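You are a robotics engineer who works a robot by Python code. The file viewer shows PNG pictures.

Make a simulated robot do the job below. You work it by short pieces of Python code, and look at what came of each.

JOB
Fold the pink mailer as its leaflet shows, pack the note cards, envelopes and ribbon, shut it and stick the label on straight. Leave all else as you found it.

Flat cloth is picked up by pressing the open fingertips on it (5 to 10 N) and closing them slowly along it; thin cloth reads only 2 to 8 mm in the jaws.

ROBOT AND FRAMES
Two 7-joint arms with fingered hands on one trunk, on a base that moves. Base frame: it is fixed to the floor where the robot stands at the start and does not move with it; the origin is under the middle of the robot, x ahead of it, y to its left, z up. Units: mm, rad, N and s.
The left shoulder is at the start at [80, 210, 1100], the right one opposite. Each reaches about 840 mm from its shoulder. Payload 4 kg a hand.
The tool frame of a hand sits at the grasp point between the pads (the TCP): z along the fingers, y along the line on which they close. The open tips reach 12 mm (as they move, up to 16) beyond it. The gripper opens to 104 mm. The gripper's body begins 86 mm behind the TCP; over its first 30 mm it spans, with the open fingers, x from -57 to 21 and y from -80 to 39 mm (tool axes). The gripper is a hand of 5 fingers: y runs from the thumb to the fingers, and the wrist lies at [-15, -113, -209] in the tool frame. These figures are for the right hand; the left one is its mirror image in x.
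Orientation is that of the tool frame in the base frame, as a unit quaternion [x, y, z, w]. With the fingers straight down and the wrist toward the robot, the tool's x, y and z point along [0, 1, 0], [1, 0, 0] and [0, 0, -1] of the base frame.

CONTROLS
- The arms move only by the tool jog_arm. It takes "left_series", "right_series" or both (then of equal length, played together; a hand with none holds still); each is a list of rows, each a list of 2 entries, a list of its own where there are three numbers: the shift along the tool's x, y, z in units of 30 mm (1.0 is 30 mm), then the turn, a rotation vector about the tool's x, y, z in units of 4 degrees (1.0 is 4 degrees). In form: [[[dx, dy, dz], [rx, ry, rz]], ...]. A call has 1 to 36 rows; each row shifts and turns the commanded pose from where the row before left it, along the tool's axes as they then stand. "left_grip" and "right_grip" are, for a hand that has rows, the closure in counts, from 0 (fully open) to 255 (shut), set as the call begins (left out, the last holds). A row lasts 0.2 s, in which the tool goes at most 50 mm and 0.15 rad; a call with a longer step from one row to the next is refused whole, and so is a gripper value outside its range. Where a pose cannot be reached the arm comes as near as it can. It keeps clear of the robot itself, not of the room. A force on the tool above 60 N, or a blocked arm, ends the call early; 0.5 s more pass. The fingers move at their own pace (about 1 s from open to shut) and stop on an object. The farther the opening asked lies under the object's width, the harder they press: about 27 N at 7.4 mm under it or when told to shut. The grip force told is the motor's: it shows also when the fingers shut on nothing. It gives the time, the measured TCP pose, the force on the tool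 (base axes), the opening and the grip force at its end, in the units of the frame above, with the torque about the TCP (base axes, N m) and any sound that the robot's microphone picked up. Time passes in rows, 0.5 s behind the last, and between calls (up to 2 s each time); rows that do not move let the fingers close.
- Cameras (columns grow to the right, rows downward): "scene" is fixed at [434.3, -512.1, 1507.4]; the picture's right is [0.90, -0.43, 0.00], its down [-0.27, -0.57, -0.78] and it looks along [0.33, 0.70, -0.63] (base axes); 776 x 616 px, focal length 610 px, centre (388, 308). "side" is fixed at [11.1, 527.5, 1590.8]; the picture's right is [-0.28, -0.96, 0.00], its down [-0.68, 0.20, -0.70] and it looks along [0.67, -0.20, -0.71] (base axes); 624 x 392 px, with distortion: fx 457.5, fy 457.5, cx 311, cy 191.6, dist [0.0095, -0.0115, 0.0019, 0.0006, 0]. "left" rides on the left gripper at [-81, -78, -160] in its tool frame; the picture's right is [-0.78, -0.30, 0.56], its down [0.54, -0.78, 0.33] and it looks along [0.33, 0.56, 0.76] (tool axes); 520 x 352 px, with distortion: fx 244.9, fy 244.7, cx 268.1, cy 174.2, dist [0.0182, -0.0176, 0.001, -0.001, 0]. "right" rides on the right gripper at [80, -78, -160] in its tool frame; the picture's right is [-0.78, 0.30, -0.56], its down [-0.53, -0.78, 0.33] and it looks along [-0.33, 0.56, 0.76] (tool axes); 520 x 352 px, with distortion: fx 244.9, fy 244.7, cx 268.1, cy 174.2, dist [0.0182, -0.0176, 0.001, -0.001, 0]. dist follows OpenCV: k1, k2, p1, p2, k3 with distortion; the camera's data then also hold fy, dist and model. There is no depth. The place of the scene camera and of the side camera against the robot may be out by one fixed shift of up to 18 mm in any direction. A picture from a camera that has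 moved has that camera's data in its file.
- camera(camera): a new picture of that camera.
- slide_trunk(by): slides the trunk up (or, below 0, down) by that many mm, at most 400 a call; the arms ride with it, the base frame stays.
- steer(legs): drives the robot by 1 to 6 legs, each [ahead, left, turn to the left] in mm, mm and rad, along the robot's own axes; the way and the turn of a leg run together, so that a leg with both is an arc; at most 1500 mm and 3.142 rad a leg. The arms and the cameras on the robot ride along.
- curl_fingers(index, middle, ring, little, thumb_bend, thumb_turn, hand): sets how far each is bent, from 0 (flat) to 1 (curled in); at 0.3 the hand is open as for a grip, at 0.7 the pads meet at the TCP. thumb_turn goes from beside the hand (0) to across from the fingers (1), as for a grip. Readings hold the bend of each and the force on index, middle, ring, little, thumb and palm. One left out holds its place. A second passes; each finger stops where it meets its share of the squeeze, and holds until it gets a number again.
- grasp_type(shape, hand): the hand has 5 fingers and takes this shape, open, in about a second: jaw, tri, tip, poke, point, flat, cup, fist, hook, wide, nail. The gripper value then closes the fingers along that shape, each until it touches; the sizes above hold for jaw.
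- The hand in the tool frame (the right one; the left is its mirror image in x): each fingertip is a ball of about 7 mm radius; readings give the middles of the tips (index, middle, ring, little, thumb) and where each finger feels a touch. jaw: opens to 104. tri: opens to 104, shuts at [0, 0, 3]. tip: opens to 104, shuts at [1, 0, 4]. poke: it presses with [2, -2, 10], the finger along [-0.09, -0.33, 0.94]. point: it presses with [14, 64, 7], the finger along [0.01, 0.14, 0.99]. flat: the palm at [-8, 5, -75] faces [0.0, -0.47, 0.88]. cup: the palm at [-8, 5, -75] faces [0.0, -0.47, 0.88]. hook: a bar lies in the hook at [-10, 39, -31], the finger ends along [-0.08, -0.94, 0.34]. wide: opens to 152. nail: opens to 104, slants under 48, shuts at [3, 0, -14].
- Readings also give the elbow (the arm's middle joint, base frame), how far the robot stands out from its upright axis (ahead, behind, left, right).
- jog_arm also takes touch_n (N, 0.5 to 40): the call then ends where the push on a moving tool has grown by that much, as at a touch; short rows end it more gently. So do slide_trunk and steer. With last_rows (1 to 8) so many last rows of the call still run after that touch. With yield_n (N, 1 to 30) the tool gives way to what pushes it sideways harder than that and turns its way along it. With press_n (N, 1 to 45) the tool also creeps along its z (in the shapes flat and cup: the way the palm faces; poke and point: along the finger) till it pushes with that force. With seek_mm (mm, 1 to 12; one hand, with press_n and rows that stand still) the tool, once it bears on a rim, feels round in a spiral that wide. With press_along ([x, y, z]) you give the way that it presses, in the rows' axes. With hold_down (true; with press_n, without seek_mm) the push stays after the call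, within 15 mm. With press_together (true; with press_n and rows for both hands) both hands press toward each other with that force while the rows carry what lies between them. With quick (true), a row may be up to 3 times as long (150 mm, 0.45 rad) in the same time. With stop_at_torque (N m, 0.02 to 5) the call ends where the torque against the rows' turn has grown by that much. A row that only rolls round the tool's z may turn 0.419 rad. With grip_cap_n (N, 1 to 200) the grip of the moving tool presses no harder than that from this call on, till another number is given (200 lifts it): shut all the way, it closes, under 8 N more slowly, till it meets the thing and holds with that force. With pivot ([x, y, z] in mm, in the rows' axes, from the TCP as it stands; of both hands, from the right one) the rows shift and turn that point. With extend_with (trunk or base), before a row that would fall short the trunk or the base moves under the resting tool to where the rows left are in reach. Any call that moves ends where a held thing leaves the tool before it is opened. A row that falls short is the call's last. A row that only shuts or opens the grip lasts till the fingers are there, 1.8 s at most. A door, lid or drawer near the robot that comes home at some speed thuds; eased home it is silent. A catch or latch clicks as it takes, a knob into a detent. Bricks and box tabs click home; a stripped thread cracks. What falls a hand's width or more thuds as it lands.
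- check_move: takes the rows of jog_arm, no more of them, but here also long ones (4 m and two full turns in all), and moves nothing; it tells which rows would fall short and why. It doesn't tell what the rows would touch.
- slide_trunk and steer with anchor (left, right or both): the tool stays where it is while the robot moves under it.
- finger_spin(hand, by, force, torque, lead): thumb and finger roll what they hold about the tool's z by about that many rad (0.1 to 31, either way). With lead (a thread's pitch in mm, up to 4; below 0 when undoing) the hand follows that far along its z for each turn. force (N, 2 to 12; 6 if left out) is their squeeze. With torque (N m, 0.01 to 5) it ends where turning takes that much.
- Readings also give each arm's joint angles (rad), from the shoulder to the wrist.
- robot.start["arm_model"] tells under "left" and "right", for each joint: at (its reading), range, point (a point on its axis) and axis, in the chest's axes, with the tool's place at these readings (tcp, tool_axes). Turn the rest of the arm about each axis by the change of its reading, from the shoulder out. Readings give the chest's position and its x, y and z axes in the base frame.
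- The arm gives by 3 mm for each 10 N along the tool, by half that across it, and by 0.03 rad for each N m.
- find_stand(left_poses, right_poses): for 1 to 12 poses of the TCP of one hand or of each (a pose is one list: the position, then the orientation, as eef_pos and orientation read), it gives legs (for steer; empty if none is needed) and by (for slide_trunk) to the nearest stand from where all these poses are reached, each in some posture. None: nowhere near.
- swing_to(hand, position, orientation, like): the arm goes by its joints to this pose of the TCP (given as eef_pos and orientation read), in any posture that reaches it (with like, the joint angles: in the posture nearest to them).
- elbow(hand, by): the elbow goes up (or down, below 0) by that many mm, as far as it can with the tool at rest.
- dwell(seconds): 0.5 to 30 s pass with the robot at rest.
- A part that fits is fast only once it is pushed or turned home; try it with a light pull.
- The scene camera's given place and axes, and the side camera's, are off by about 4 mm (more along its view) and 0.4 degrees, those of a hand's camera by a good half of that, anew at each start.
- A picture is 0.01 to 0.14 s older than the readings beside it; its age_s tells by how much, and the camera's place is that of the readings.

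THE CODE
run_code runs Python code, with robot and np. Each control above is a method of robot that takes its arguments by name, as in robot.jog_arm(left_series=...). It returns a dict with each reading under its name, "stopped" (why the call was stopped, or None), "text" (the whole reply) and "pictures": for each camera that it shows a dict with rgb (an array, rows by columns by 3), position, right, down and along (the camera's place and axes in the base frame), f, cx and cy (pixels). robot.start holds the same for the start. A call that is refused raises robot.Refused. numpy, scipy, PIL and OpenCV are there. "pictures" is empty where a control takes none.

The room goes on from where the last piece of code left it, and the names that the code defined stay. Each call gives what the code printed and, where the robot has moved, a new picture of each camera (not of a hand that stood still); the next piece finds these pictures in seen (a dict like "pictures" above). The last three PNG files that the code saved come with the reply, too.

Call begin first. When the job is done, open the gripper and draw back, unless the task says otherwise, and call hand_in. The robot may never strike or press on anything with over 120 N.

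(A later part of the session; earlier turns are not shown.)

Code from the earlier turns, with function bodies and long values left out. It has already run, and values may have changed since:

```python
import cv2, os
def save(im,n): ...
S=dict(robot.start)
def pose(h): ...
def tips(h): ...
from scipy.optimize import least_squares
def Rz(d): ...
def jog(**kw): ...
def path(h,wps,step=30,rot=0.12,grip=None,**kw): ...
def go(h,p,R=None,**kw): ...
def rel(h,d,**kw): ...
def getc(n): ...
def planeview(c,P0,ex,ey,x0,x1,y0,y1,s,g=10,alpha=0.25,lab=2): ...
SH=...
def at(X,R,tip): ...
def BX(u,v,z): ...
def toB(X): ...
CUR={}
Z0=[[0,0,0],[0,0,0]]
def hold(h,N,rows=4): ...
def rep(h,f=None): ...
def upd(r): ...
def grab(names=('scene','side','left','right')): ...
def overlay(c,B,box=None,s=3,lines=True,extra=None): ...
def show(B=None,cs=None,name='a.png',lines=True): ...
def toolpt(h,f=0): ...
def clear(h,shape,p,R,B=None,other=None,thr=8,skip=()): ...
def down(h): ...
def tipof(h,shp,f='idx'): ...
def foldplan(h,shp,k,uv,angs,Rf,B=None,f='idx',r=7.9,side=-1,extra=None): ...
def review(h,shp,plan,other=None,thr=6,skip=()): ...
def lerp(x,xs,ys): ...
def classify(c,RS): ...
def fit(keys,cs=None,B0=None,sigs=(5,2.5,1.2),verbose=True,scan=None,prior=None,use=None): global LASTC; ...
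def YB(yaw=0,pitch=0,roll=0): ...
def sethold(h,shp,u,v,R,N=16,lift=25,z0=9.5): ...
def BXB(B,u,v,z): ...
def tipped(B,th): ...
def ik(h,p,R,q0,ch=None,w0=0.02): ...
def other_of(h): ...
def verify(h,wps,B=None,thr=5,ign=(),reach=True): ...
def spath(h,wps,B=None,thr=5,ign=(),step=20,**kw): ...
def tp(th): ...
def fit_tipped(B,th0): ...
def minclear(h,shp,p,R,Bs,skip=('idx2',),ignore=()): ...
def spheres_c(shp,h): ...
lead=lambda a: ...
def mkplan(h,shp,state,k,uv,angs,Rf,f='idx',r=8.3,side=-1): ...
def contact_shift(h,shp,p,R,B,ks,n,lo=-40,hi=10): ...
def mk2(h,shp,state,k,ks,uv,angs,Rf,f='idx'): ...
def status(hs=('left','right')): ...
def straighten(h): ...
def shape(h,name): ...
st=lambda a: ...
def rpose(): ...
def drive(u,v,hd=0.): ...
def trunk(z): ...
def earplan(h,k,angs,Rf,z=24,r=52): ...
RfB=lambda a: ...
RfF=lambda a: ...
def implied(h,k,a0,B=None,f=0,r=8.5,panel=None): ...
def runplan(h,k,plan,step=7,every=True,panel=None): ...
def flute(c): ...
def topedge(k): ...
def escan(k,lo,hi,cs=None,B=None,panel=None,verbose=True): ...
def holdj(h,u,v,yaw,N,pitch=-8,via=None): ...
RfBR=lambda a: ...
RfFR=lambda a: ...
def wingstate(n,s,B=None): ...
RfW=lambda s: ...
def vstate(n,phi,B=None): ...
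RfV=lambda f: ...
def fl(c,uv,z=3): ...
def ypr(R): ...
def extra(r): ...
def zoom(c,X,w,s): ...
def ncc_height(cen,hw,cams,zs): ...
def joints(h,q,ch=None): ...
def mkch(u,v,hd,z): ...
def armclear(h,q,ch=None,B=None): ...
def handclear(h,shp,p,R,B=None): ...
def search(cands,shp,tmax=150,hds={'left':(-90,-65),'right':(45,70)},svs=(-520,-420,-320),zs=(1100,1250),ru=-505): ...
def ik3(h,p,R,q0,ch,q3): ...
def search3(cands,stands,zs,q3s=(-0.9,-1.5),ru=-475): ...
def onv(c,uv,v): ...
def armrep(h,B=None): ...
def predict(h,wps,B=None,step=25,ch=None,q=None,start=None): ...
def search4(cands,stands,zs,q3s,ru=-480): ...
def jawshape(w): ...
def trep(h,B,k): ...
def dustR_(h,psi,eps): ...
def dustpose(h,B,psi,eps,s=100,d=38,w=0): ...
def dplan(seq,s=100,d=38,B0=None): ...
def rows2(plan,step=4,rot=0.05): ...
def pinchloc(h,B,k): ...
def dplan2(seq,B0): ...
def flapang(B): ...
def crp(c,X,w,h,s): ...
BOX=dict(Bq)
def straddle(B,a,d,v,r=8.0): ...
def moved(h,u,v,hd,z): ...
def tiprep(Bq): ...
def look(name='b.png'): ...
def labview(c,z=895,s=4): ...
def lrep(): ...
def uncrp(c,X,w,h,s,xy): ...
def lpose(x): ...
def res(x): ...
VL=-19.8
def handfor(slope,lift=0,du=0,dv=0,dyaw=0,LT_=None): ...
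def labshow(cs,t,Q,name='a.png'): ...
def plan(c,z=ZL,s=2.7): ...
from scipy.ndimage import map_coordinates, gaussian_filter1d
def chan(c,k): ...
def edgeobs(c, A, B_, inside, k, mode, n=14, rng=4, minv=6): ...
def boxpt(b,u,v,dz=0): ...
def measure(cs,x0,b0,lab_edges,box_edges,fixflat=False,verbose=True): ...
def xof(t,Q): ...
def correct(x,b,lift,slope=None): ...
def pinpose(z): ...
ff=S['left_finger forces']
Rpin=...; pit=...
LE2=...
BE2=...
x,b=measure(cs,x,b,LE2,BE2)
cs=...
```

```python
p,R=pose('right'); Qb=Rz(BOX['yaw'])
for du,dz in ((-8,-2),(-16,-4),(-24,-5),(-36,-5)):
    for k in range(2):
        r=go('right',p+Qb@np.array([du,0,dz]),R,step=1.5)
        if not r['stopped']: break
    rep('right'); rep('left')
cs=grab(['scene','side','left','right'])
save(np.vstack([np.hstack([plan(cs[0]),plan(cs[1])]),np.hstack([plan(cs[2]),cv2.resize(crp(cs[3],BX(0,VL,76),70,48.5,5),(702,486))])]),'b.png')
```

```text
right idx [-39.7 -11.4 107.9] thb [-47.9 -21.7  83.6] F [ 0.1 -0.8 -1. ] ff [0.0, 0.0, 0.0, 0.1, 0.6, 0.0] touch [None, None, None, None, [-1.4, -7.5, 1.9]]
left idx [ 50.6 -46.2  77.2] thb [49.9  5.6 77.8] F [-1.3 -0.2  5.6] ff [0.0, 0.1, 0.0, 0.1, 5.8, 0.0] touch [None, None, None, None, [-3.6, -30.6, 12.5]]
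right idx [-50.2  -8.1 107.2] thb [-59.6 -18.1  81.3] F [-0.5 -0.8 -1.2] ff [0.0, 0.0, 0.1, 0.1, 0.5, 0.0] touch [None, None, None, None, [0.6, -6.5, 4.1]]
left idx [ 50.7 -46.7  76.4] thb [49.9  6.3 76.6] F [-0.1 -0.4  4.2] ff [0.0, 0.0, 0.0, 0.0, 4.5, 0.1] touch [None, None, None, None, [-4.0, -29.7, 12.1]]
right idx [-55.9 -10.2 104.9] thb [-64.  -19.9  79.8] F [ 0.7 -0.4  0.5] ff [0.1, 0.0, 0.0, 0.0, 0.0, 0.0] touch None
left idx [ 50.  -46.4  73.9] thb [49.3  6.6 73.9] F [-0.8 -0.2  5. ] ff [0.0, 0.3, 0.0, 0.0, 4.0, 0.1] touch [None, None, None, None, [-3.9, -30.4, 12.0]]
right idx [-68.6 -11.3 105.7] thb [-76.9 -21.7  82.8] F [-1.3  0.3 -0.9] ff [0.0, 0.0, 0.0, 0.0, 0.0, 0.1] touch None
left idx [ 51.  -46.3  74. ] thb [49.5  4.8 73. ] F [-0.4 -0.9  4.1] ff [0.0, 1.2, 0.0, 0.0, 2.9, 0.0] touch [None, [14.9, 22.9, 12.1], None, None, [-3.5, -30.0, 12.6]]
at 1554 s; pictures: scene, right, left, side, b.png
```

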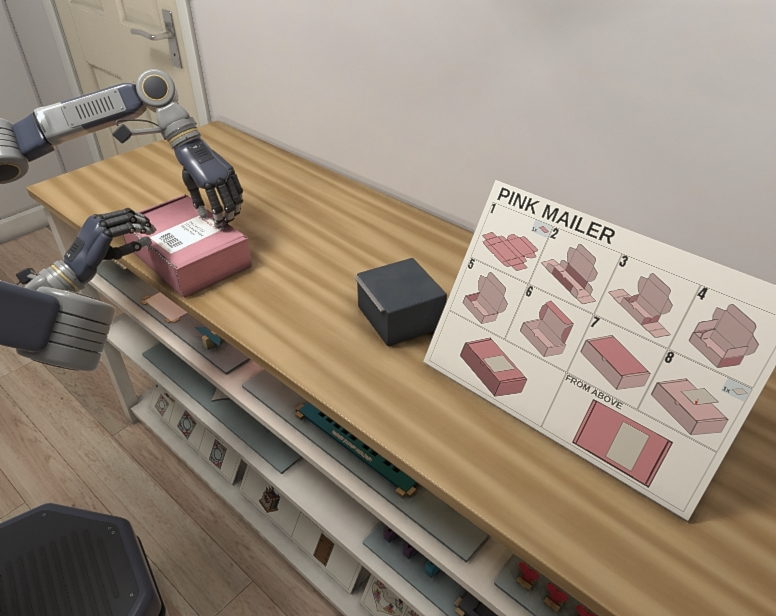

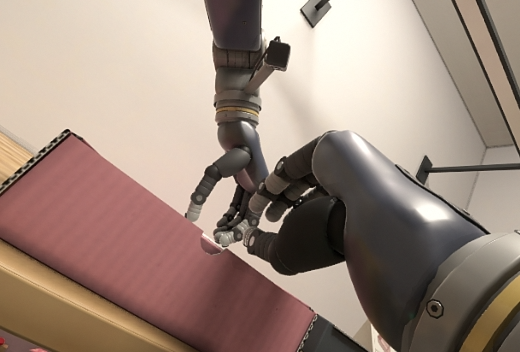

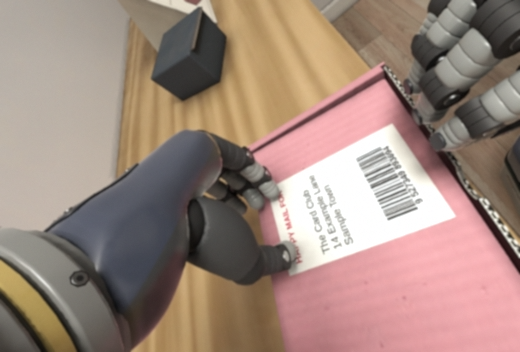

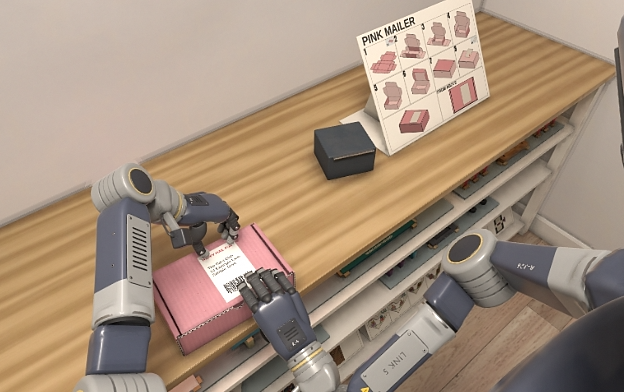

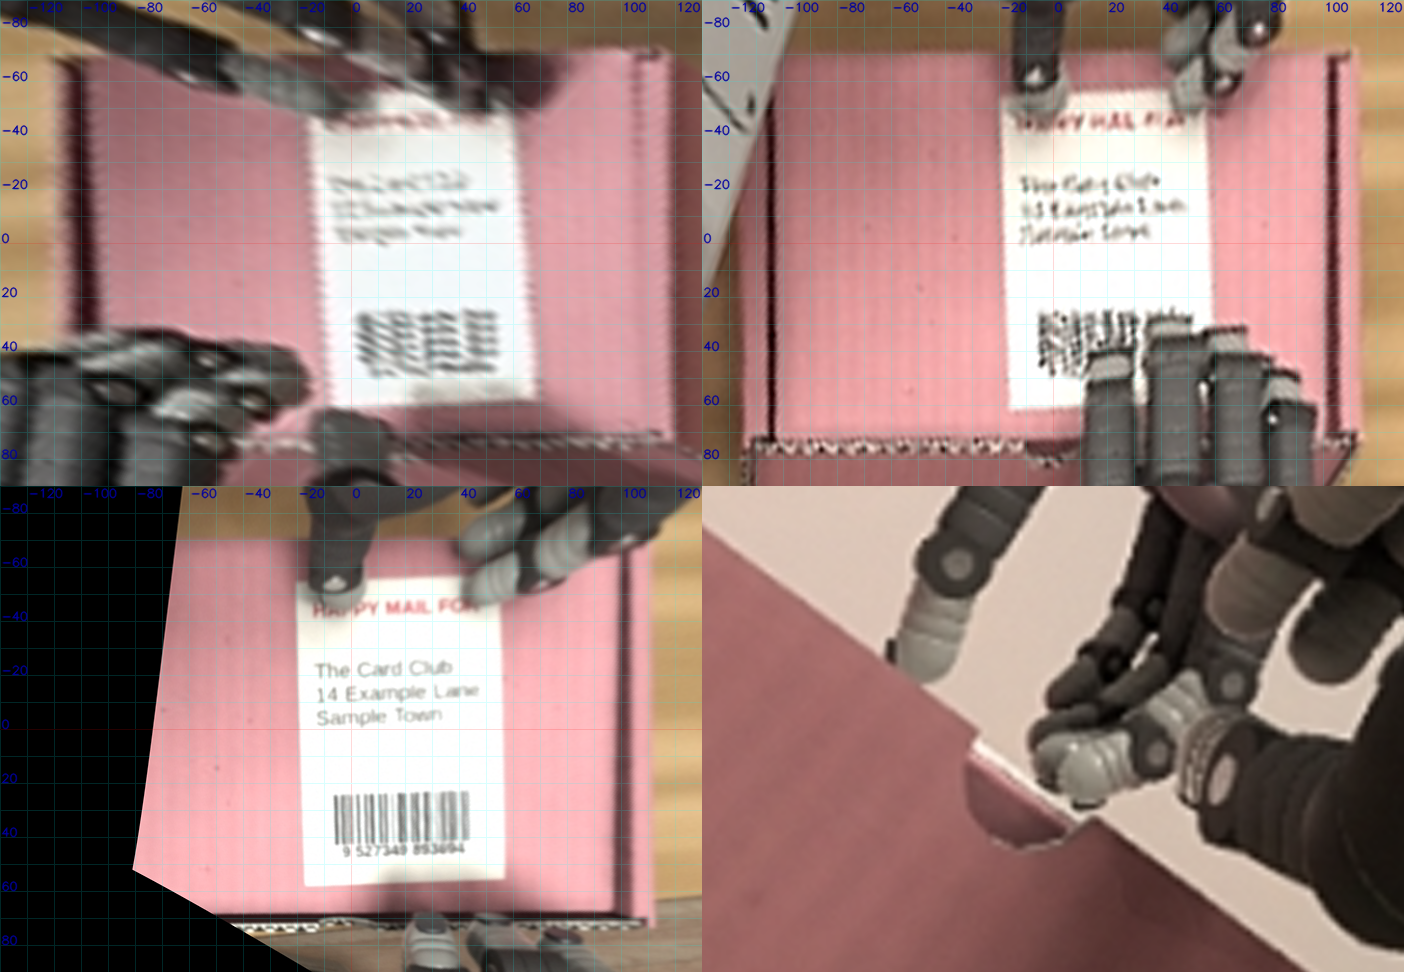

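```python
p,R=pose('right')
path('right',[(p+Qb@np.array([-30,0,15]),R),(p+Qb@np.array([-50,-40,70]),YB(0,45,0))],step=12,rot=0.08)
LE3=[((57,-12),(57,10),('side','left')),((35,38),(-52,38),('side','left','scene')),((35,-38),(-52,-38),('scene','side','left')),((-57,33),(-57,-33),('side','left','scene'))]
BE3=BE2+[((-25,-103.8),(-62,-103.8),'g',0,('side','left'))]
cs=grab(['scene','side','left']); x0=[*boxpt(b,-1,VL-1),b[2]+1.2,0,0]
x,b=measure(cs,x0,b,LE3,BE3,fixflat=True)
for c in cs[1:]:
    print(c['name']); measure([c],x,b,LE3,BE3,fixflat=True)
rep('left')
save(np.hstack([plan(cs[1],s=2.7),plan(cs[2],s=2.7)]),'b.png')
```

```text
n 355 rms 0.89 box [-110.42   27.94   -6.81   64.64] shift [[1.8, 1.3], [0.6, -0.4], [-0.0, -0.1]] bloom [ 0.01 -0.05 -0.24]
label yaw rel 3.93 slope -0.38 roll 0.08 centre [ -9.9 -21.9   0.2] {'NL': [-69.4, 12.1, -0.1], 'NR': [-64.2, -63.7, -0.2], 'FR': [49.5, -55.9, 0.5], 'FL': [44.3, 19.9, 0.7]}
side
n 159 rms 0.99 box [-112.95   28.69   -6.37   64.76] shift [[0.2, -1.0]] bloom [0.]
label yaw rel 3.33 slope 0.0 roll 0.01 centre [-14.2 -22.4   0.3] {'NL': [-73.3, 12.2, 0.3], 'NR': [-68.9, -63.7, 0.3], 'FR': [44.9, -57.1, 0.3], 'FL': [40.5, 18.8, 0.3]}
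left
n 115 rms 0.3 box [-114.21   36.3    -5.78   66.21] shift [[-7.1, -2.4]] bloom [-1.98]
label yaw rel 2.67 slope -0.01 roll 0.01 centre [ 52.4 -22.6   0.3] {'NL': [-6.3, 12.7, 0.3], 'NR': [-2.7, -63.2, 0.3], 'FR': [111.1, -57.9, 0.3], 'FL': [107.6, 18.0, 0.3]}
left idx [ 49.7 -47.9  73. ] thb [48.1  4.7 73.5] F [-1.2 -1.3  3.7] ff [0.9, 0.8, 0.1, 0.1, 2.7, 0.0] touch [[-10.7, 26.6, 12.1], [14.9, 23.5, 11.2], None, None, [-2.5, -30.4, 11.8]]
at 1556 s; pictures: scene, right, left, side, b.png
```

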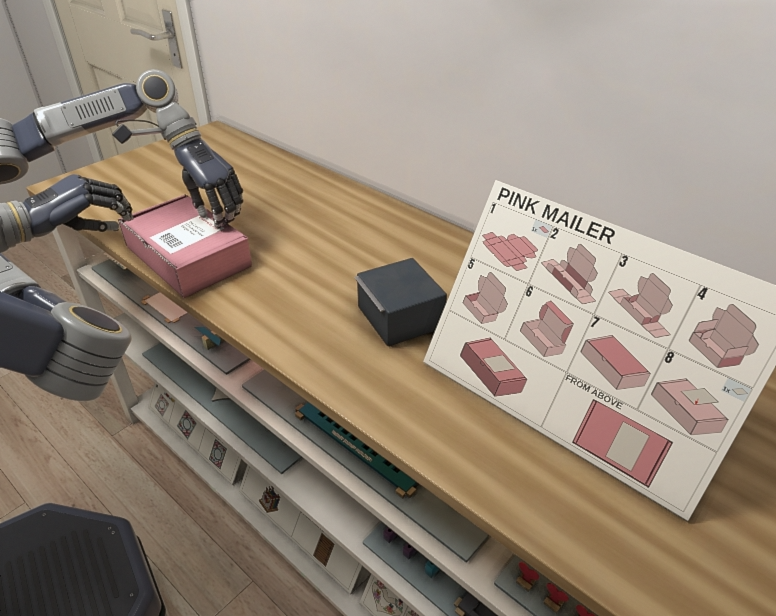

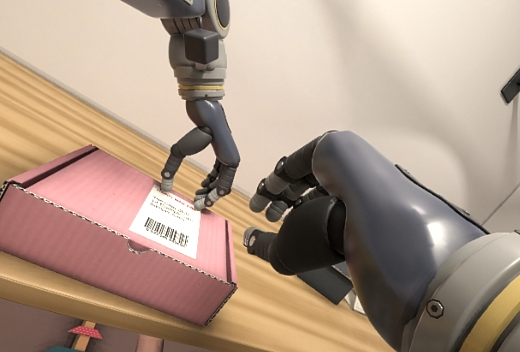

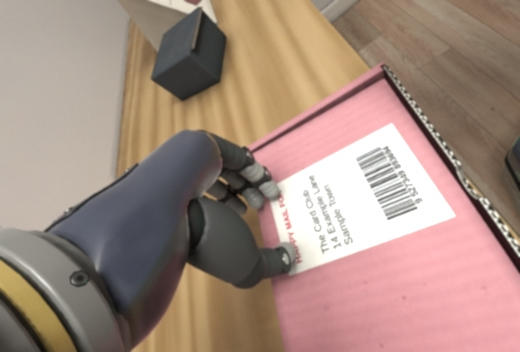

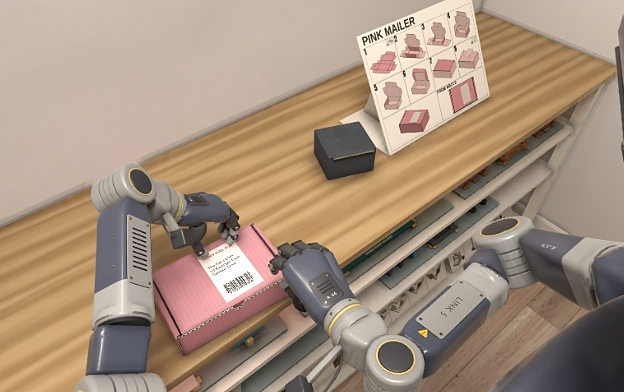

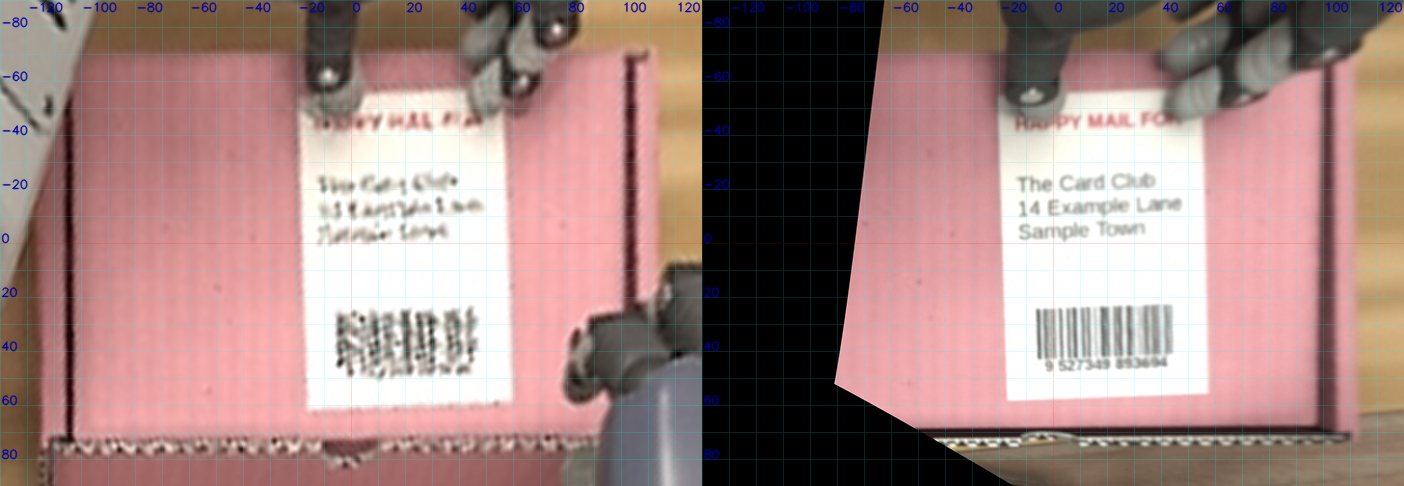

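```python
def planmeas(c,z=64.5,s=6,verbose=True):
    im=planeview(c,BX(0,0,z),Qb@[0,-1,0],Qb@[-1,0,0],-130,130,-90,90,s,g=0).astype(np.float32)
    wch=(im[...,1]+im[...,2])/2; gch=im.mean(-1)
    def scan(I,fixed,lo,hi,mode,vert):
        pts=[]
        for f in fixed:
            if vert: pr=I[int((f+90)*s)-3:int((f+90)*s)+4,int((lo+130)*s):int((hi+130)*s)].mean(0)
            else: pr=I[int((lo+90)*s):int((hi+90)*s),int((f+130)*s)-3:int((f+130)*s)+4].mean(1)
            g=gaussian_filter1d(pr,5,order=1)*mode if mode else -gaussian_filter1d(pr,5)
            i=int(np.argmax(g[4:-4]))+4; pts.append((f,lo+i/s))
        a=np.array(pts); o=least_squares(lambda k:k[0]+k[1]*a[:,0]-a[:,1],[np.median(a[:,1]),0],loss='cauchy',f_scale=0.3)
        return round(o.x[0],1),round(np.degrees(np.arctan(o.x[1]))*(1 if vert else -1),2),round(float(np.median(abs(o.fun))),2)
    out={'labL':scan(wch,np.arange(-35,53,2.),-26,-11,1,True),'labR':scan(wch,np.arange(-35,53,2.),50,65,-1,True),
         'labN':scan(wch,np.arange(-10,52,2.),52,66,-1,False),'labF':scan(wch,np.arange(-10,50,2.),-63,-51,1,False),
         'gapL':scan(gch,np.arange(-45,62,2.),-111,-97,0,True),'gapR':scan(gch,np.arange(-50,62,2.),96,110,0,True),'front':scan(gch,np.arange(15,95,2.),65,77,-1,False),
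         'back':scan(im[...,2]-im[...,1],np.arange(-90,92,3.),-78,-64,1,False)}
    if verbose: print(c['name'],{k:tuple(float(a) for a in v) for k,v in out.items()})
    return out
for c in cs: planmeas(c)
p,R=pose('right'); tl=R.T@(tips('right')[4]-p)
Rn=YB(0,20,0)
def nud(u,v,z): return at(BX(u,v,z),Rn,tl)
w=[(nud(-60,-30,120),Rn),(nud(-42,-22,90),Rn),(nud(-42,-22,78),Rn)]
print(verify('right',w,BOX,thr=2))
```

```text
scene {'labL': (-14.4, 3.51, 0.25), 'labR': (61.7, 3.63, 0.39), 'labN': (60.0, 2.24, 0.14), 'labF': (-57.3, -3.65, 1.21), 'gapL': (-101.2, 2.42, 0.2), 'gapR': (105.4, 1.7, 0.26), 'front': (74.5, 0.08, 0.95), 'back': (-72.2, 0.62, 2.8)}
side {'labL': (-17.9, 1.65, 0.1), 'labR': (58.3, 1.73, 0.07), 'labN': (60.2, 2.24, 0.1), 'labF': (-56.5, 1.64, 0.21), 'gapL': (-104.5, 0.26, 0.06), 'gapR': (103.8, 0.09, 0.11), 'front': (70.6, 0.51, 2.14), 'back': (-72.1, 0.38, 0.45)}
left {'labL': (-18.8, 1.68, 0.05), 'labR': (57.1, 1.21, 0.06), 'labN': (57.9, 2.07, 0.05), 'labF': (-56.1, 2.23, 0.09), 'gapL': (-110.3, 0.0, 0.0), 'gapR': (102.1, -0.83, 0.08), 'front': (68.2, 0.36, 0.04), 'back': (-72.1, 0.34, 0.71)}
True
at 1556 s; pictures: scene, side
```

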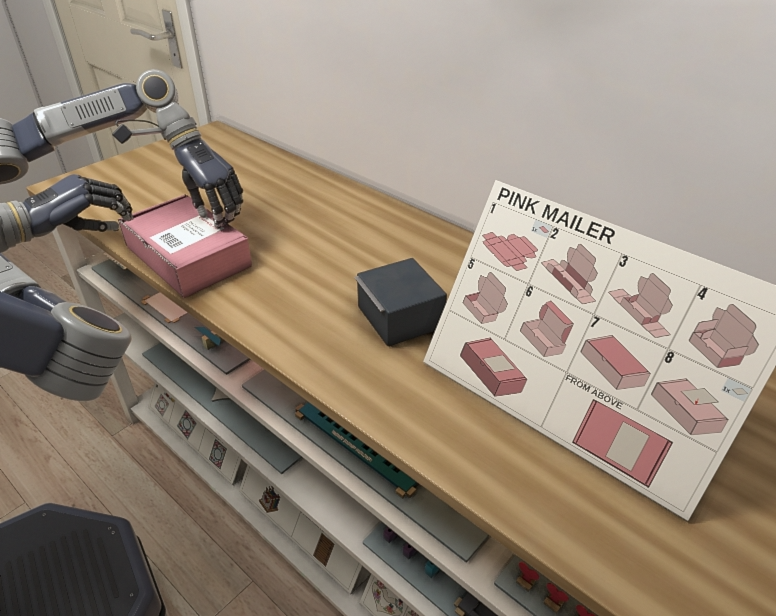

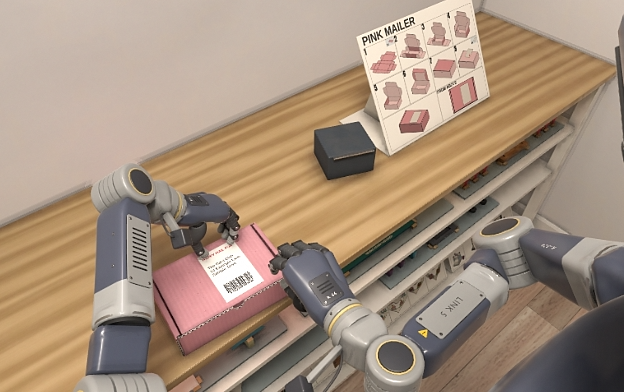

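```python
path('right',w,step=12,rot=0.08); rep('right')
for z in (75,73.5,72,70.5,69):
    go('right',nud(-42,-22,z),Rn,step=1.2); print(z,end=' '); rep('right')
    if max(S['right_finger forces'])>1.2: break
planmeas(getc('left'))
t0=toB(tips('right')[4])
go('right',nud(-42,t0[1]+3.2,z),Rn,step=0.8); rep('right'); rep('left')
cs=grab(['scene','side','left']); planmeas(cs[1]); planmeas(cs[2])
save(np.hstack([plan(cs[1],s=2.7),plan(cs[2],s=2.7)]),'b.png')
```

```text
right idx [-17.5 -13.   85.7] thb [-41.8 -20.1  77.9] F [ 0.7 -0.8 -0.2] ff [0.0, 0.1, 0.1, 0.1, 0.0, 0.1] touch None
75 right idx [-16.9 -14.4  84.2] thb [-41.2 -21.4  76.4] F [ 0.3 -1.4  0.9] ff [0.0, 0.0, 0.0, 0.0, 0.1, 0.0] touch None
73.5 right idx [-17.9 -15.   80.4] thb [-42.1 -22.1  72.3] F [-0.9  0.2 -0.2] ff [0.1, 0.0, 0.0, 0.1, 0.4, 0.1] touch [None, None, None, None, [4.1, -17.2, 11.7]]
72 right idx [-18.3 -14.8  79.7] thb [-42.5 -22.1  71.9] F [-0.4 -0.9  1.6] ff [0.0, 0.0, 0.0, 0.0, 0.8, 0.0] touch [None, None, None, None, [4.2, -16.6, 11.8]]
70.5 right idx [-17.5 -16.5  80. ] thb [-43.3 -23.1  72. ] F [-1.3  0.3  3.1] ff [0.0, 0.1, 0.0, 0.0, 3.1, 0.0] touch [None, None, None, None, [4.4, -16.7, 11.8]]
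left {'labL': (-19.0, 1.6, 0.05), 'labR': (56.9, 1.09, 1.23), 'labN': (56.7, 2.27, 0.11), 'labF': (-57.4, 2.32, 0.08), 'gapL': (-110.3, 0.0, 0.0), 'gapR': (100.2, -3.75, 0.8), 'front': (75.2, 2.96, 3.45), 'back': (-73.4, 0.4, 0.49)}
right idx [-17.1 -13.9  80.1] thb [-42.3 -21.4  72.6] F [-2.1 -1.3  5.9] ff [0.0, 0.0, 0.0, 0.1, 6.1, 0.1] touch [None, None, None, None, [2.7, -15.6, 11.6]]
left idx [ 49.9 -46.8  72.7] thb [52.4  3.6 74.6] F [ 0.3 -0.7  5. ] ff [0.2, 0.0, 0.0, 0.0, 5.1, 0.1] touch [None, None, None, None, [-2.9, -27.9, 12.0]]
side {'labL': (-18.0, 1.48, 0.08), 'labR': (56.1, -1.49, 2.85), 'labN': (60.1, 2.23, 0.23), 'labF': (-57.1, 0.26, 0.44), 'gapL': (-104.5, 0.2, 0.05), 'gapR': (108.2, -5.55, 1.59), 'front': (76.1, 2.26, 1.21), 'back': (-72.1, 0.39, 0.44)}
left {'labL': (-19.6, 1.78, 0.04), 'labR': (55.9, 2.07, 2.93), 'labN': (58.1, 5.89, 0.43), 'labF': (-54.2, 2.7, 0.09), 'gapL': (-110.3, 0.0, 0.0), 'gapR': (96.9, -0.31, 0.55), 'front': (69.3, 2.18, 1.82), 'back': (-70.2, 0.52, 0.63)}
at 1564 s; pictures: scene, right, side, b.png
```

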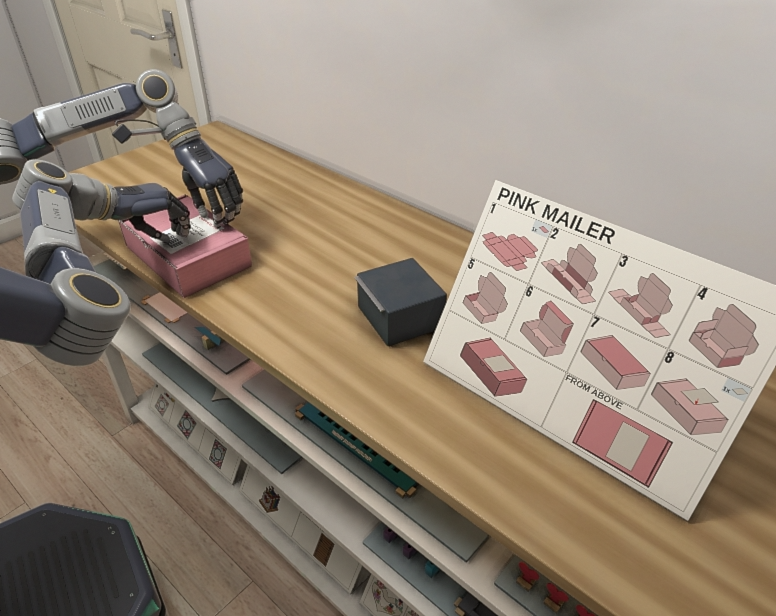

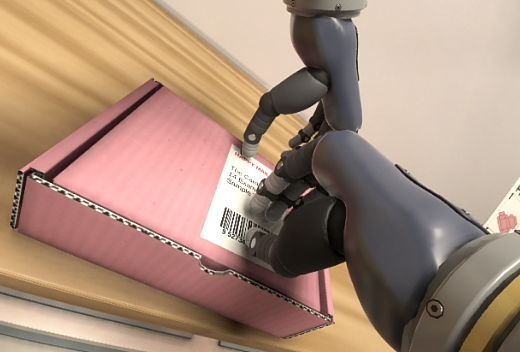

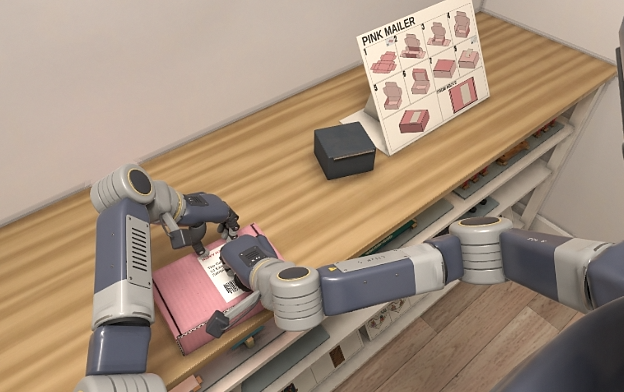

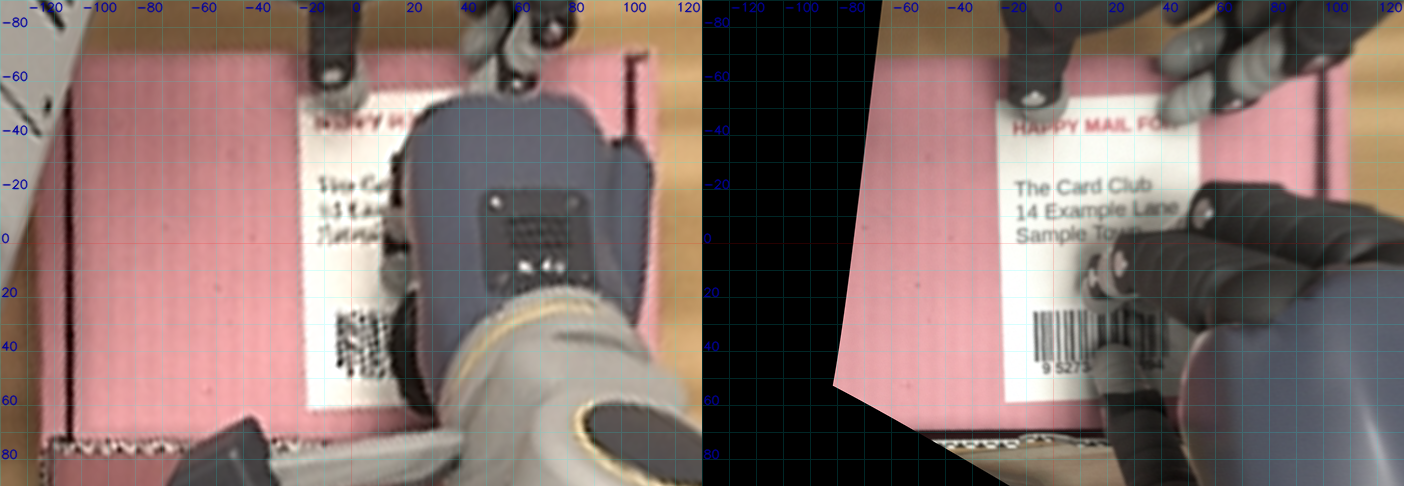

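```python
for dv in (2.0,3.5):
    go('right',nud(-42,-21.4+dv,71.0),Rn,step=0.7); rep('right'); rep('left')
    o_=planmeas(getc('side'),verbose=False); print(o_['labL'],o_['gapL'],o_['back'])
    if o_['labL'][1]-o_['gapL'][1]<0.5: break
cs=grab(['scene','side','left'])
save(np.hstack([plan(cs[1],s=2.7),plan(cs[2],s=2.7)]),'b.png')
```

```text
right idx [-17.6 -12.9  79.8] thb [-41.6 -20.   71.7] F [-2.7 -2.9  9.4] ff [0.0, 0.0, 0.0, 0.0, 9.7, 0.0] touch [None, None, None, None, [3.3, -16.6, 11.7]]
left idx [ 49.9 -47.6  72. ] thb [50.4  4.6 72.7] F [ 1.1 -2.   4.7] ff [1.5, 0.1, 0.0, 0.0, 3.5, 0.0] touch [[-9.4, 27.4, 12.0], None, None, None, [-4.5, -29.8, 12.1]]
(np.float64(-18.0), np.float64(1.45), 0.07) (np.float64(-104.5), np.float64(0.24), 0.05) (np.float64(-72.3), np.float64(0.44), 0.55)
right idx [-18.5 -11.5  78.8] thb [-43.3 -17.3  71.9] F [-1.2 -3.1 10.2] ff [0.0, 0.0, 0.1, 0.0, 10.3, 0.0] touch [None, None, None, None, [3.6, -15.0, 12.4]]
left idx [ 50.  -47.7  72.2] thb [48.3  5.2 73.2] F [ 0.2 -1.2  6.2] ff [0.0, 0.0, 0.0, 0.1, 5.6, 0.0] touch [None, None, None, None, [-3.6, -30.2, 11.9]]
(np.float64(-18.0), np.float64(1.43), 0.06) (np.float64(-104.6), np.float64(0.22), 0.05) (np.float64(-72.1), np.float64(0.45), 0.57)
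at 1567 s; pictures: scene, side, b.png
```

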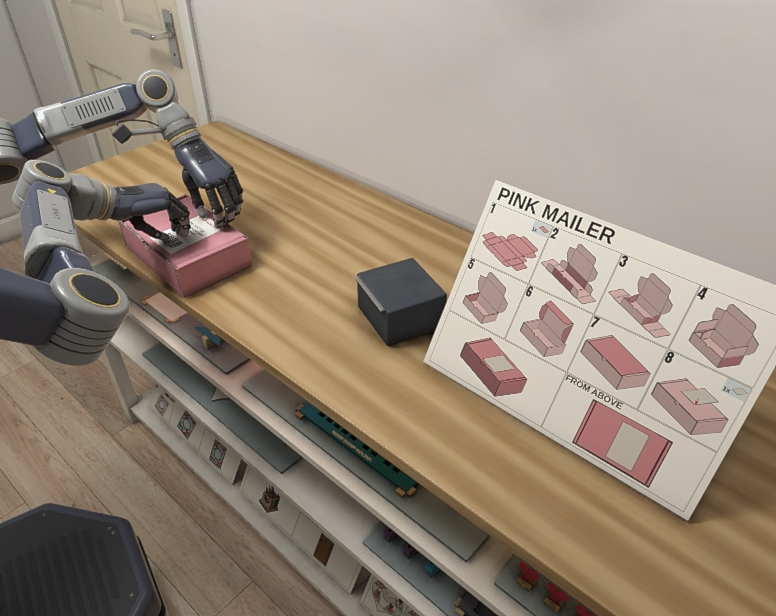

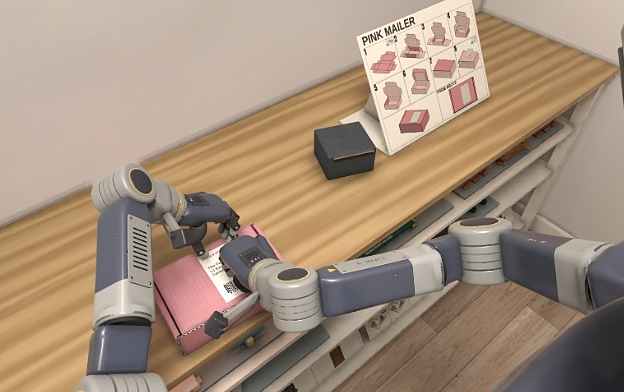

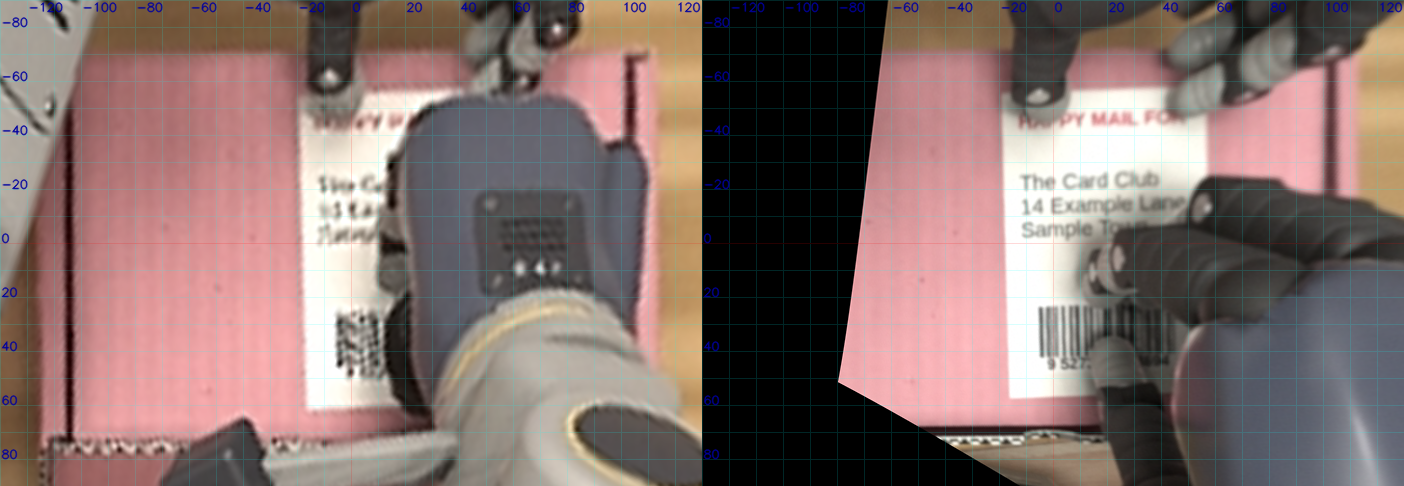

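```python
rel('right',[0,0,14],step=4)
pl,Rl=pose('left')
path('left',[(pl+[0,0,15],Rl)],step=4)
pl,Rl=pose('left')
spath('left',[(pl+[15,30,50],Rl),(pl+[0,190,120],Rl)],BOX,thr=4,step=18)
def presspt(u,v,N=6):
    go('right',nud(u,v,88),Rn,step=12); go('right',nud(u,v,77),Rn,step=4)
    pp,RR=pose('right'); d=RR.T@np.array([0,0,-1.])
    jog(right_series=[Z0]*8,press_n=N,press_along=list(map(float,d))); rep('right')
    go('right',nud(u,v,88),Rn,step=5)
for u,v in ((-46,7),(-46,-48),(-2,-20),(44,-46),(44,8),(20,-20),(-24,-20)): presspt(u,v)
go('right',nud(-24,-20,130),Rn,step=12)
cs=grab(['scene','side','left','right'])
save(np.hstack([plan(cs[1],s=2.7),plan(cs[2],s=2.7)]),'b.png')
```

```text
right idx [-24.5  14.9  80.4] thb [-50.2   7.9  72.8] F [-1.7 -0.3  5.6] ff [0.0, 0.0, 0.1, 0.0, 5.9, 0.1] touch [None, None, None, None, [3.7, -16.2, 11.9]]
right idx [-21.6 -39.4  80.2] thb [-46.6 -46.2  72. ] F [-1.8  0.5  6.7] ff [0.0, 0.1, 0.0, 0.0, 6.8, 0.0] touch [None, None, None, None, [3.2, -17.3, 11.9]]
right idx [ 21.6 -13.5  80.6] thb [ -3.9 -21.2  72.5] F [-1.2 -0.6  7.6] ff [0.0, 0.1, 0.0, 0.1, 7.1, 0.1] touch [None, None, None, None, [3.4, -15.8, 11.5]]
right idx [ 66.9 -38.   83.8] thb [ 42.6 -44.3  75. ] F [-1.6 -0.5  6. ] ff [0.0, 0.0, 0.0, 0.0, 6.2, 0.0] touch [None, None, None, None, [2.9, -16.3, 12.1]]
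right idx [68.5 15.5 82.5] thb [43.3  8.5 74.7] F [-0.8 -0.5  5.2] ff [0.0, 0.0, 0.0, 0.0, 5.8, 0.0] touch [None, None, None, None, [3.3, -15.8, 11.8]]
right idx [ 45.4 -13.9  82.4] thb [ 20.1 -19.7  74.4] F [-1.2 -0.9  5.8] ff [0.0, 0.0, 0.1, 0.0, 6.2, 0.0] touch [None, None, None, None, [3.0, -15.6, 11.9]]
right idx [  0.4 -14.9  79.8] thb [-24.  -21.4  71.4] F [-1.9 -0.9  7.3] ff [0.0, 0.0, 0.0, 0.0, 7.0, 0.1] touch [None, None, None, None, [3.0, -15.8, 12.0]]
at 1614 s; pictures: scene, right, left, side, b.png
```

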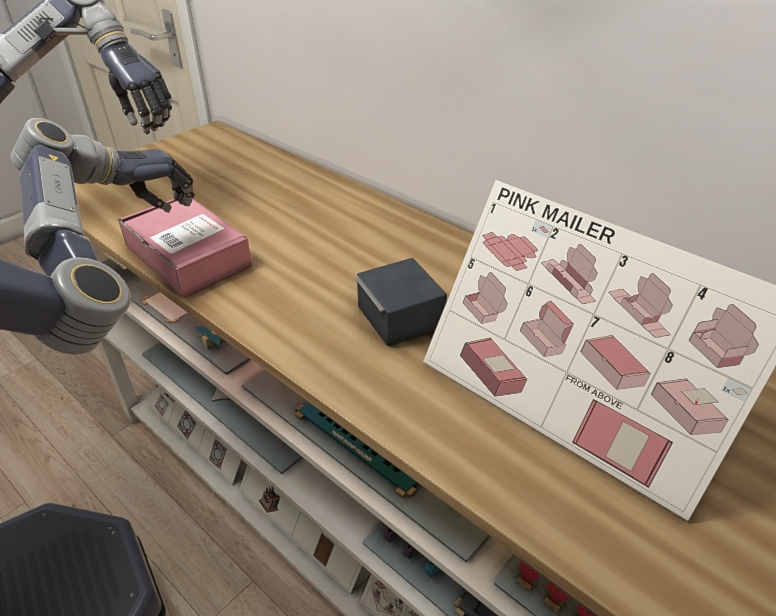

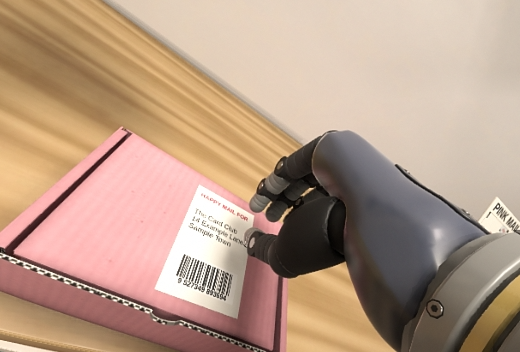

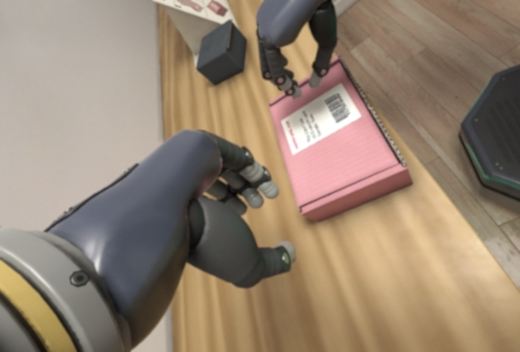

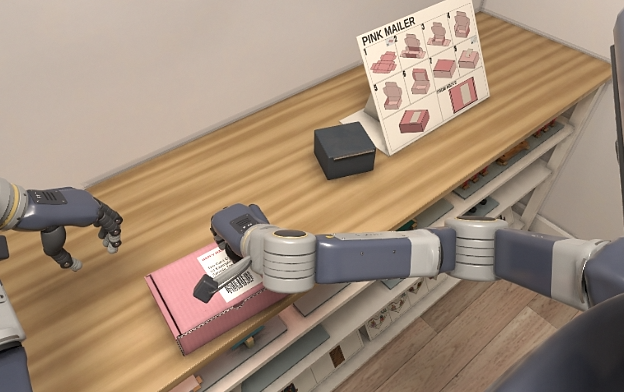

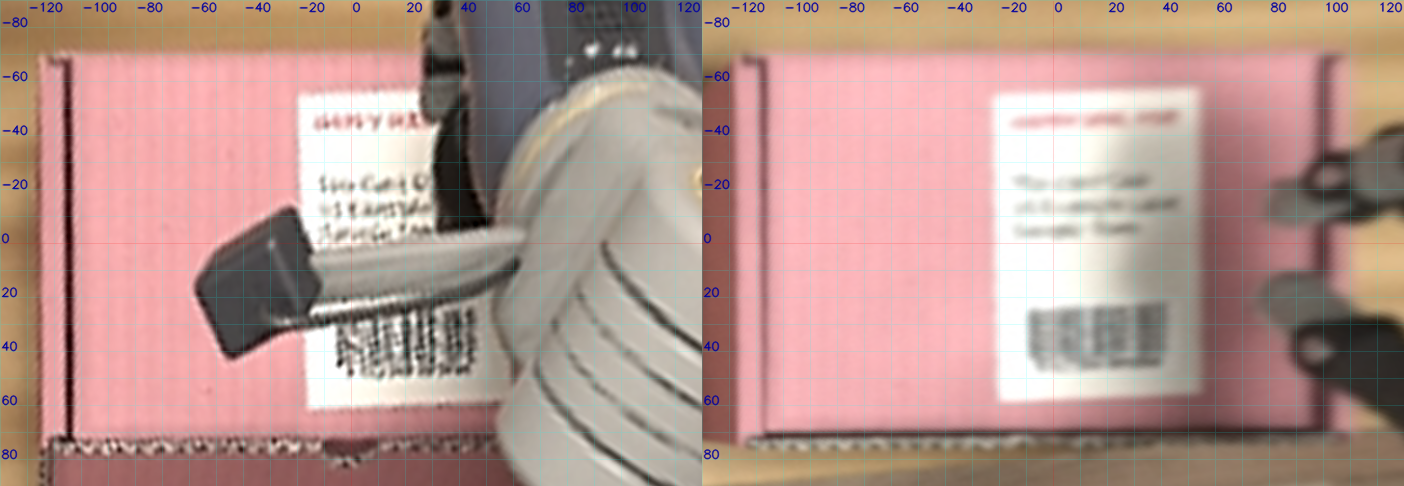

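```python
Rr=YB(0,48,0)
go('right',BX(-75,-18,130),Rr,step=12,rot=0.08,grip=100); CUR['right']='jaw50'
p,R=pose('right'); tl=R.T@((tips('right')[0]+tips('right')[1])/2-p); print(tl.round(1),S['right_gripper_width'])
def rub(u,v,z): return at(BX(u,v,z),Rr,tl)
SH['jaw64']={k:(np.array(SH['jaw50'][k],float)*0.74+np.array(SH['jaw'][k],float)*0.26).tolist() for k in SH['jaw50']}; CUR['right']='jaw64'
for u in (-30,-36,-42): print(u,clear('right','jaw64',rub(u,-20,69.5),Rr,BOX,None,thr=12,skip=('idx2','mid2','ring2')),handclear('right','jaw64',rub(u,-20,69.5),Rr))
cs=grab(['scene','side','left']); before=planmeas(cs[1])
```

```text
[-2.7 38.2  4. ] 61.8
-30 {'table': ('thb2', 5.0), 'base': ('thb2', 7.9), 'front': ('thb2', 2.7), 'tuck': ('thb2', 5.2)} {'printer': 304.8, 'leaflet': 490.8, 'stand': 490.6, 'fin0': 583.4, 'fin1': 820.8, 'wall': 466.0, 'table': 17.2, 'tiptable': 5.0}
-36 {'front': ('thb2', 8.7), 'tuck': ('thb2', 11.2)} {'printer': 307.7, 'leaflet': 492.9, 'stand': 492.6, 'fin0': 585.8, 'fin1': 822.7, 'wall': 472.0, 'table': 17.2, 'tiptable': 5.0}
-42 {} {'printer': 310.7, 'leaflet': 495.0, 'stand': 494.7, 'fin0': 588.3, 'fin1': 824.6, 'wall': 478.0, 'table': 17.2, 'tiptable': 5.0}
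side {'labL': (-18.1, 1.62, 0.08), 'labR': (51.9, -0.27, 1.06), 'labN': (60.0, 3.35, 0.19), 'labF': (-56.8, 2.13, 0.14), 'gapL': (-104.6, 0.32, 0.05), 'gapR': (104.8, 1.74, 1.79), 'front': (71.3, 0.05, 0.43), 'back': (-72.3, 0.4, 0.35)}
at 1616 s; pictures: scene, right, side
```

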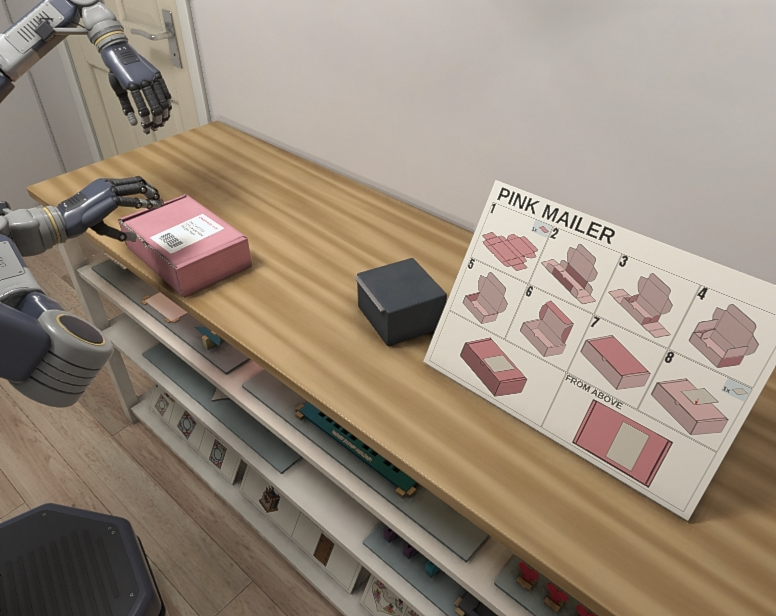

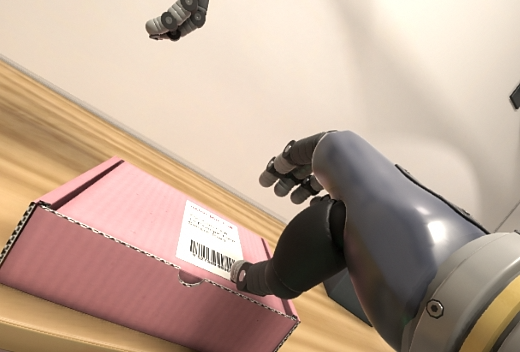

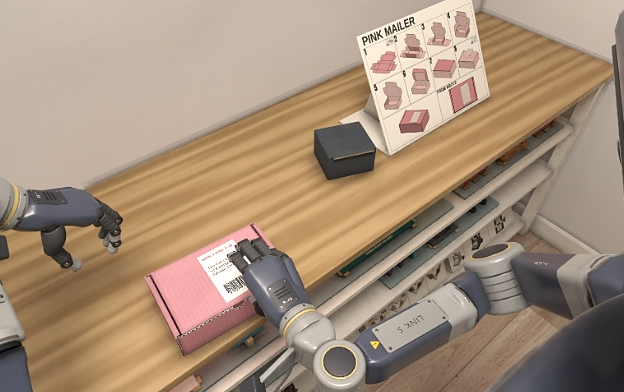

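```python
Rr=YB(0,38,0)
w=[(rub(-38,-20,110),Rr),(rub(-38,-20,76),Rr)]
print(verify('right',w,BOX,thr=3))
path('right',w,step=8,rot=0.06)
pp,RR=pose('right'); d=RR.T@np.array([0,0,-1.])
jog(right_series=[Z0]*6,press_n=4,press_along=list(map(float,d))); rep('right')
pp,RR=pose('right'); dv=RR.T@(Qb@np.array([0,0.8,0]))/30
jog(right_series=[[list(map(float,dv)),[0,0,0]]]*5,press_n=4,press_along=list(map(float,d))); rep('right')
mid_=planmeas(getc('side'))
rel('right',[0,0,12],step=4); p,R=pose('right')
path('right',[(p+[-20,0,50],R),(p+[-90,-150,110],R)],step=15)
cs=grab(['scene','side','left']); after=planmeas(cs[1])
save(np.hstack([plan(cs[1],s=2.7),plan(cs[2],s=2.7)]),'b.png')
```

```text
True
right idx [-37.8  -7.7  69.1] thb [-101.4  -12.1   20.7] F [ 0.4 -0.4  3.2] ff [0.8, 2.0, 0.0, 0.1, 0.1, 0.0] touch [[6.2, 34.4, 9.2], [-11.1, 40.1, 12.3], None, None, None]
right idx [-38.9  -5.4  68.7] thb [-102.5   -9.7   20.2] F [-0.1 -0.6  4.2] ff [0.5, 3.4, 0.0, 0.0, 0.0, 0.0] touch [[6.2, 34.3, 9.5], [-10.3, 39.2, 11.3], None, None, None]
side {'labL': (-18.1, 1.64, 0.1), 'labR': (59.0, 3.73, 0.51), 'labN': (60.6, -5.93, 1.96), 'labF': (-56.9, 1.98, 0.13), 'gapL': (-104.6, 0.34, 0.05), 'gapR': (103.7, 0.06, 0.09), 'front': (71.2, -2.48, 1.69), 'back': (-72.3, 0.45, 0.31)}
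side {'labL': (-18.1, 1.57, 0.07), 'labR': (58.3, 1.52, 0.06), 'labN': (60.1, 2.21, 0.09), 'labF': (-56.8, 2.16, 0.14), 'gapL': (-104.6, 0.33, 0.05), 'gapR': (103.7, 0.07, 0.09), 'front': (74.2, 0.1, 1.43), 'back': (-72.4, 0.4, 0.33)}
at 1626 s; pictures: scene, right, side, b.png
```

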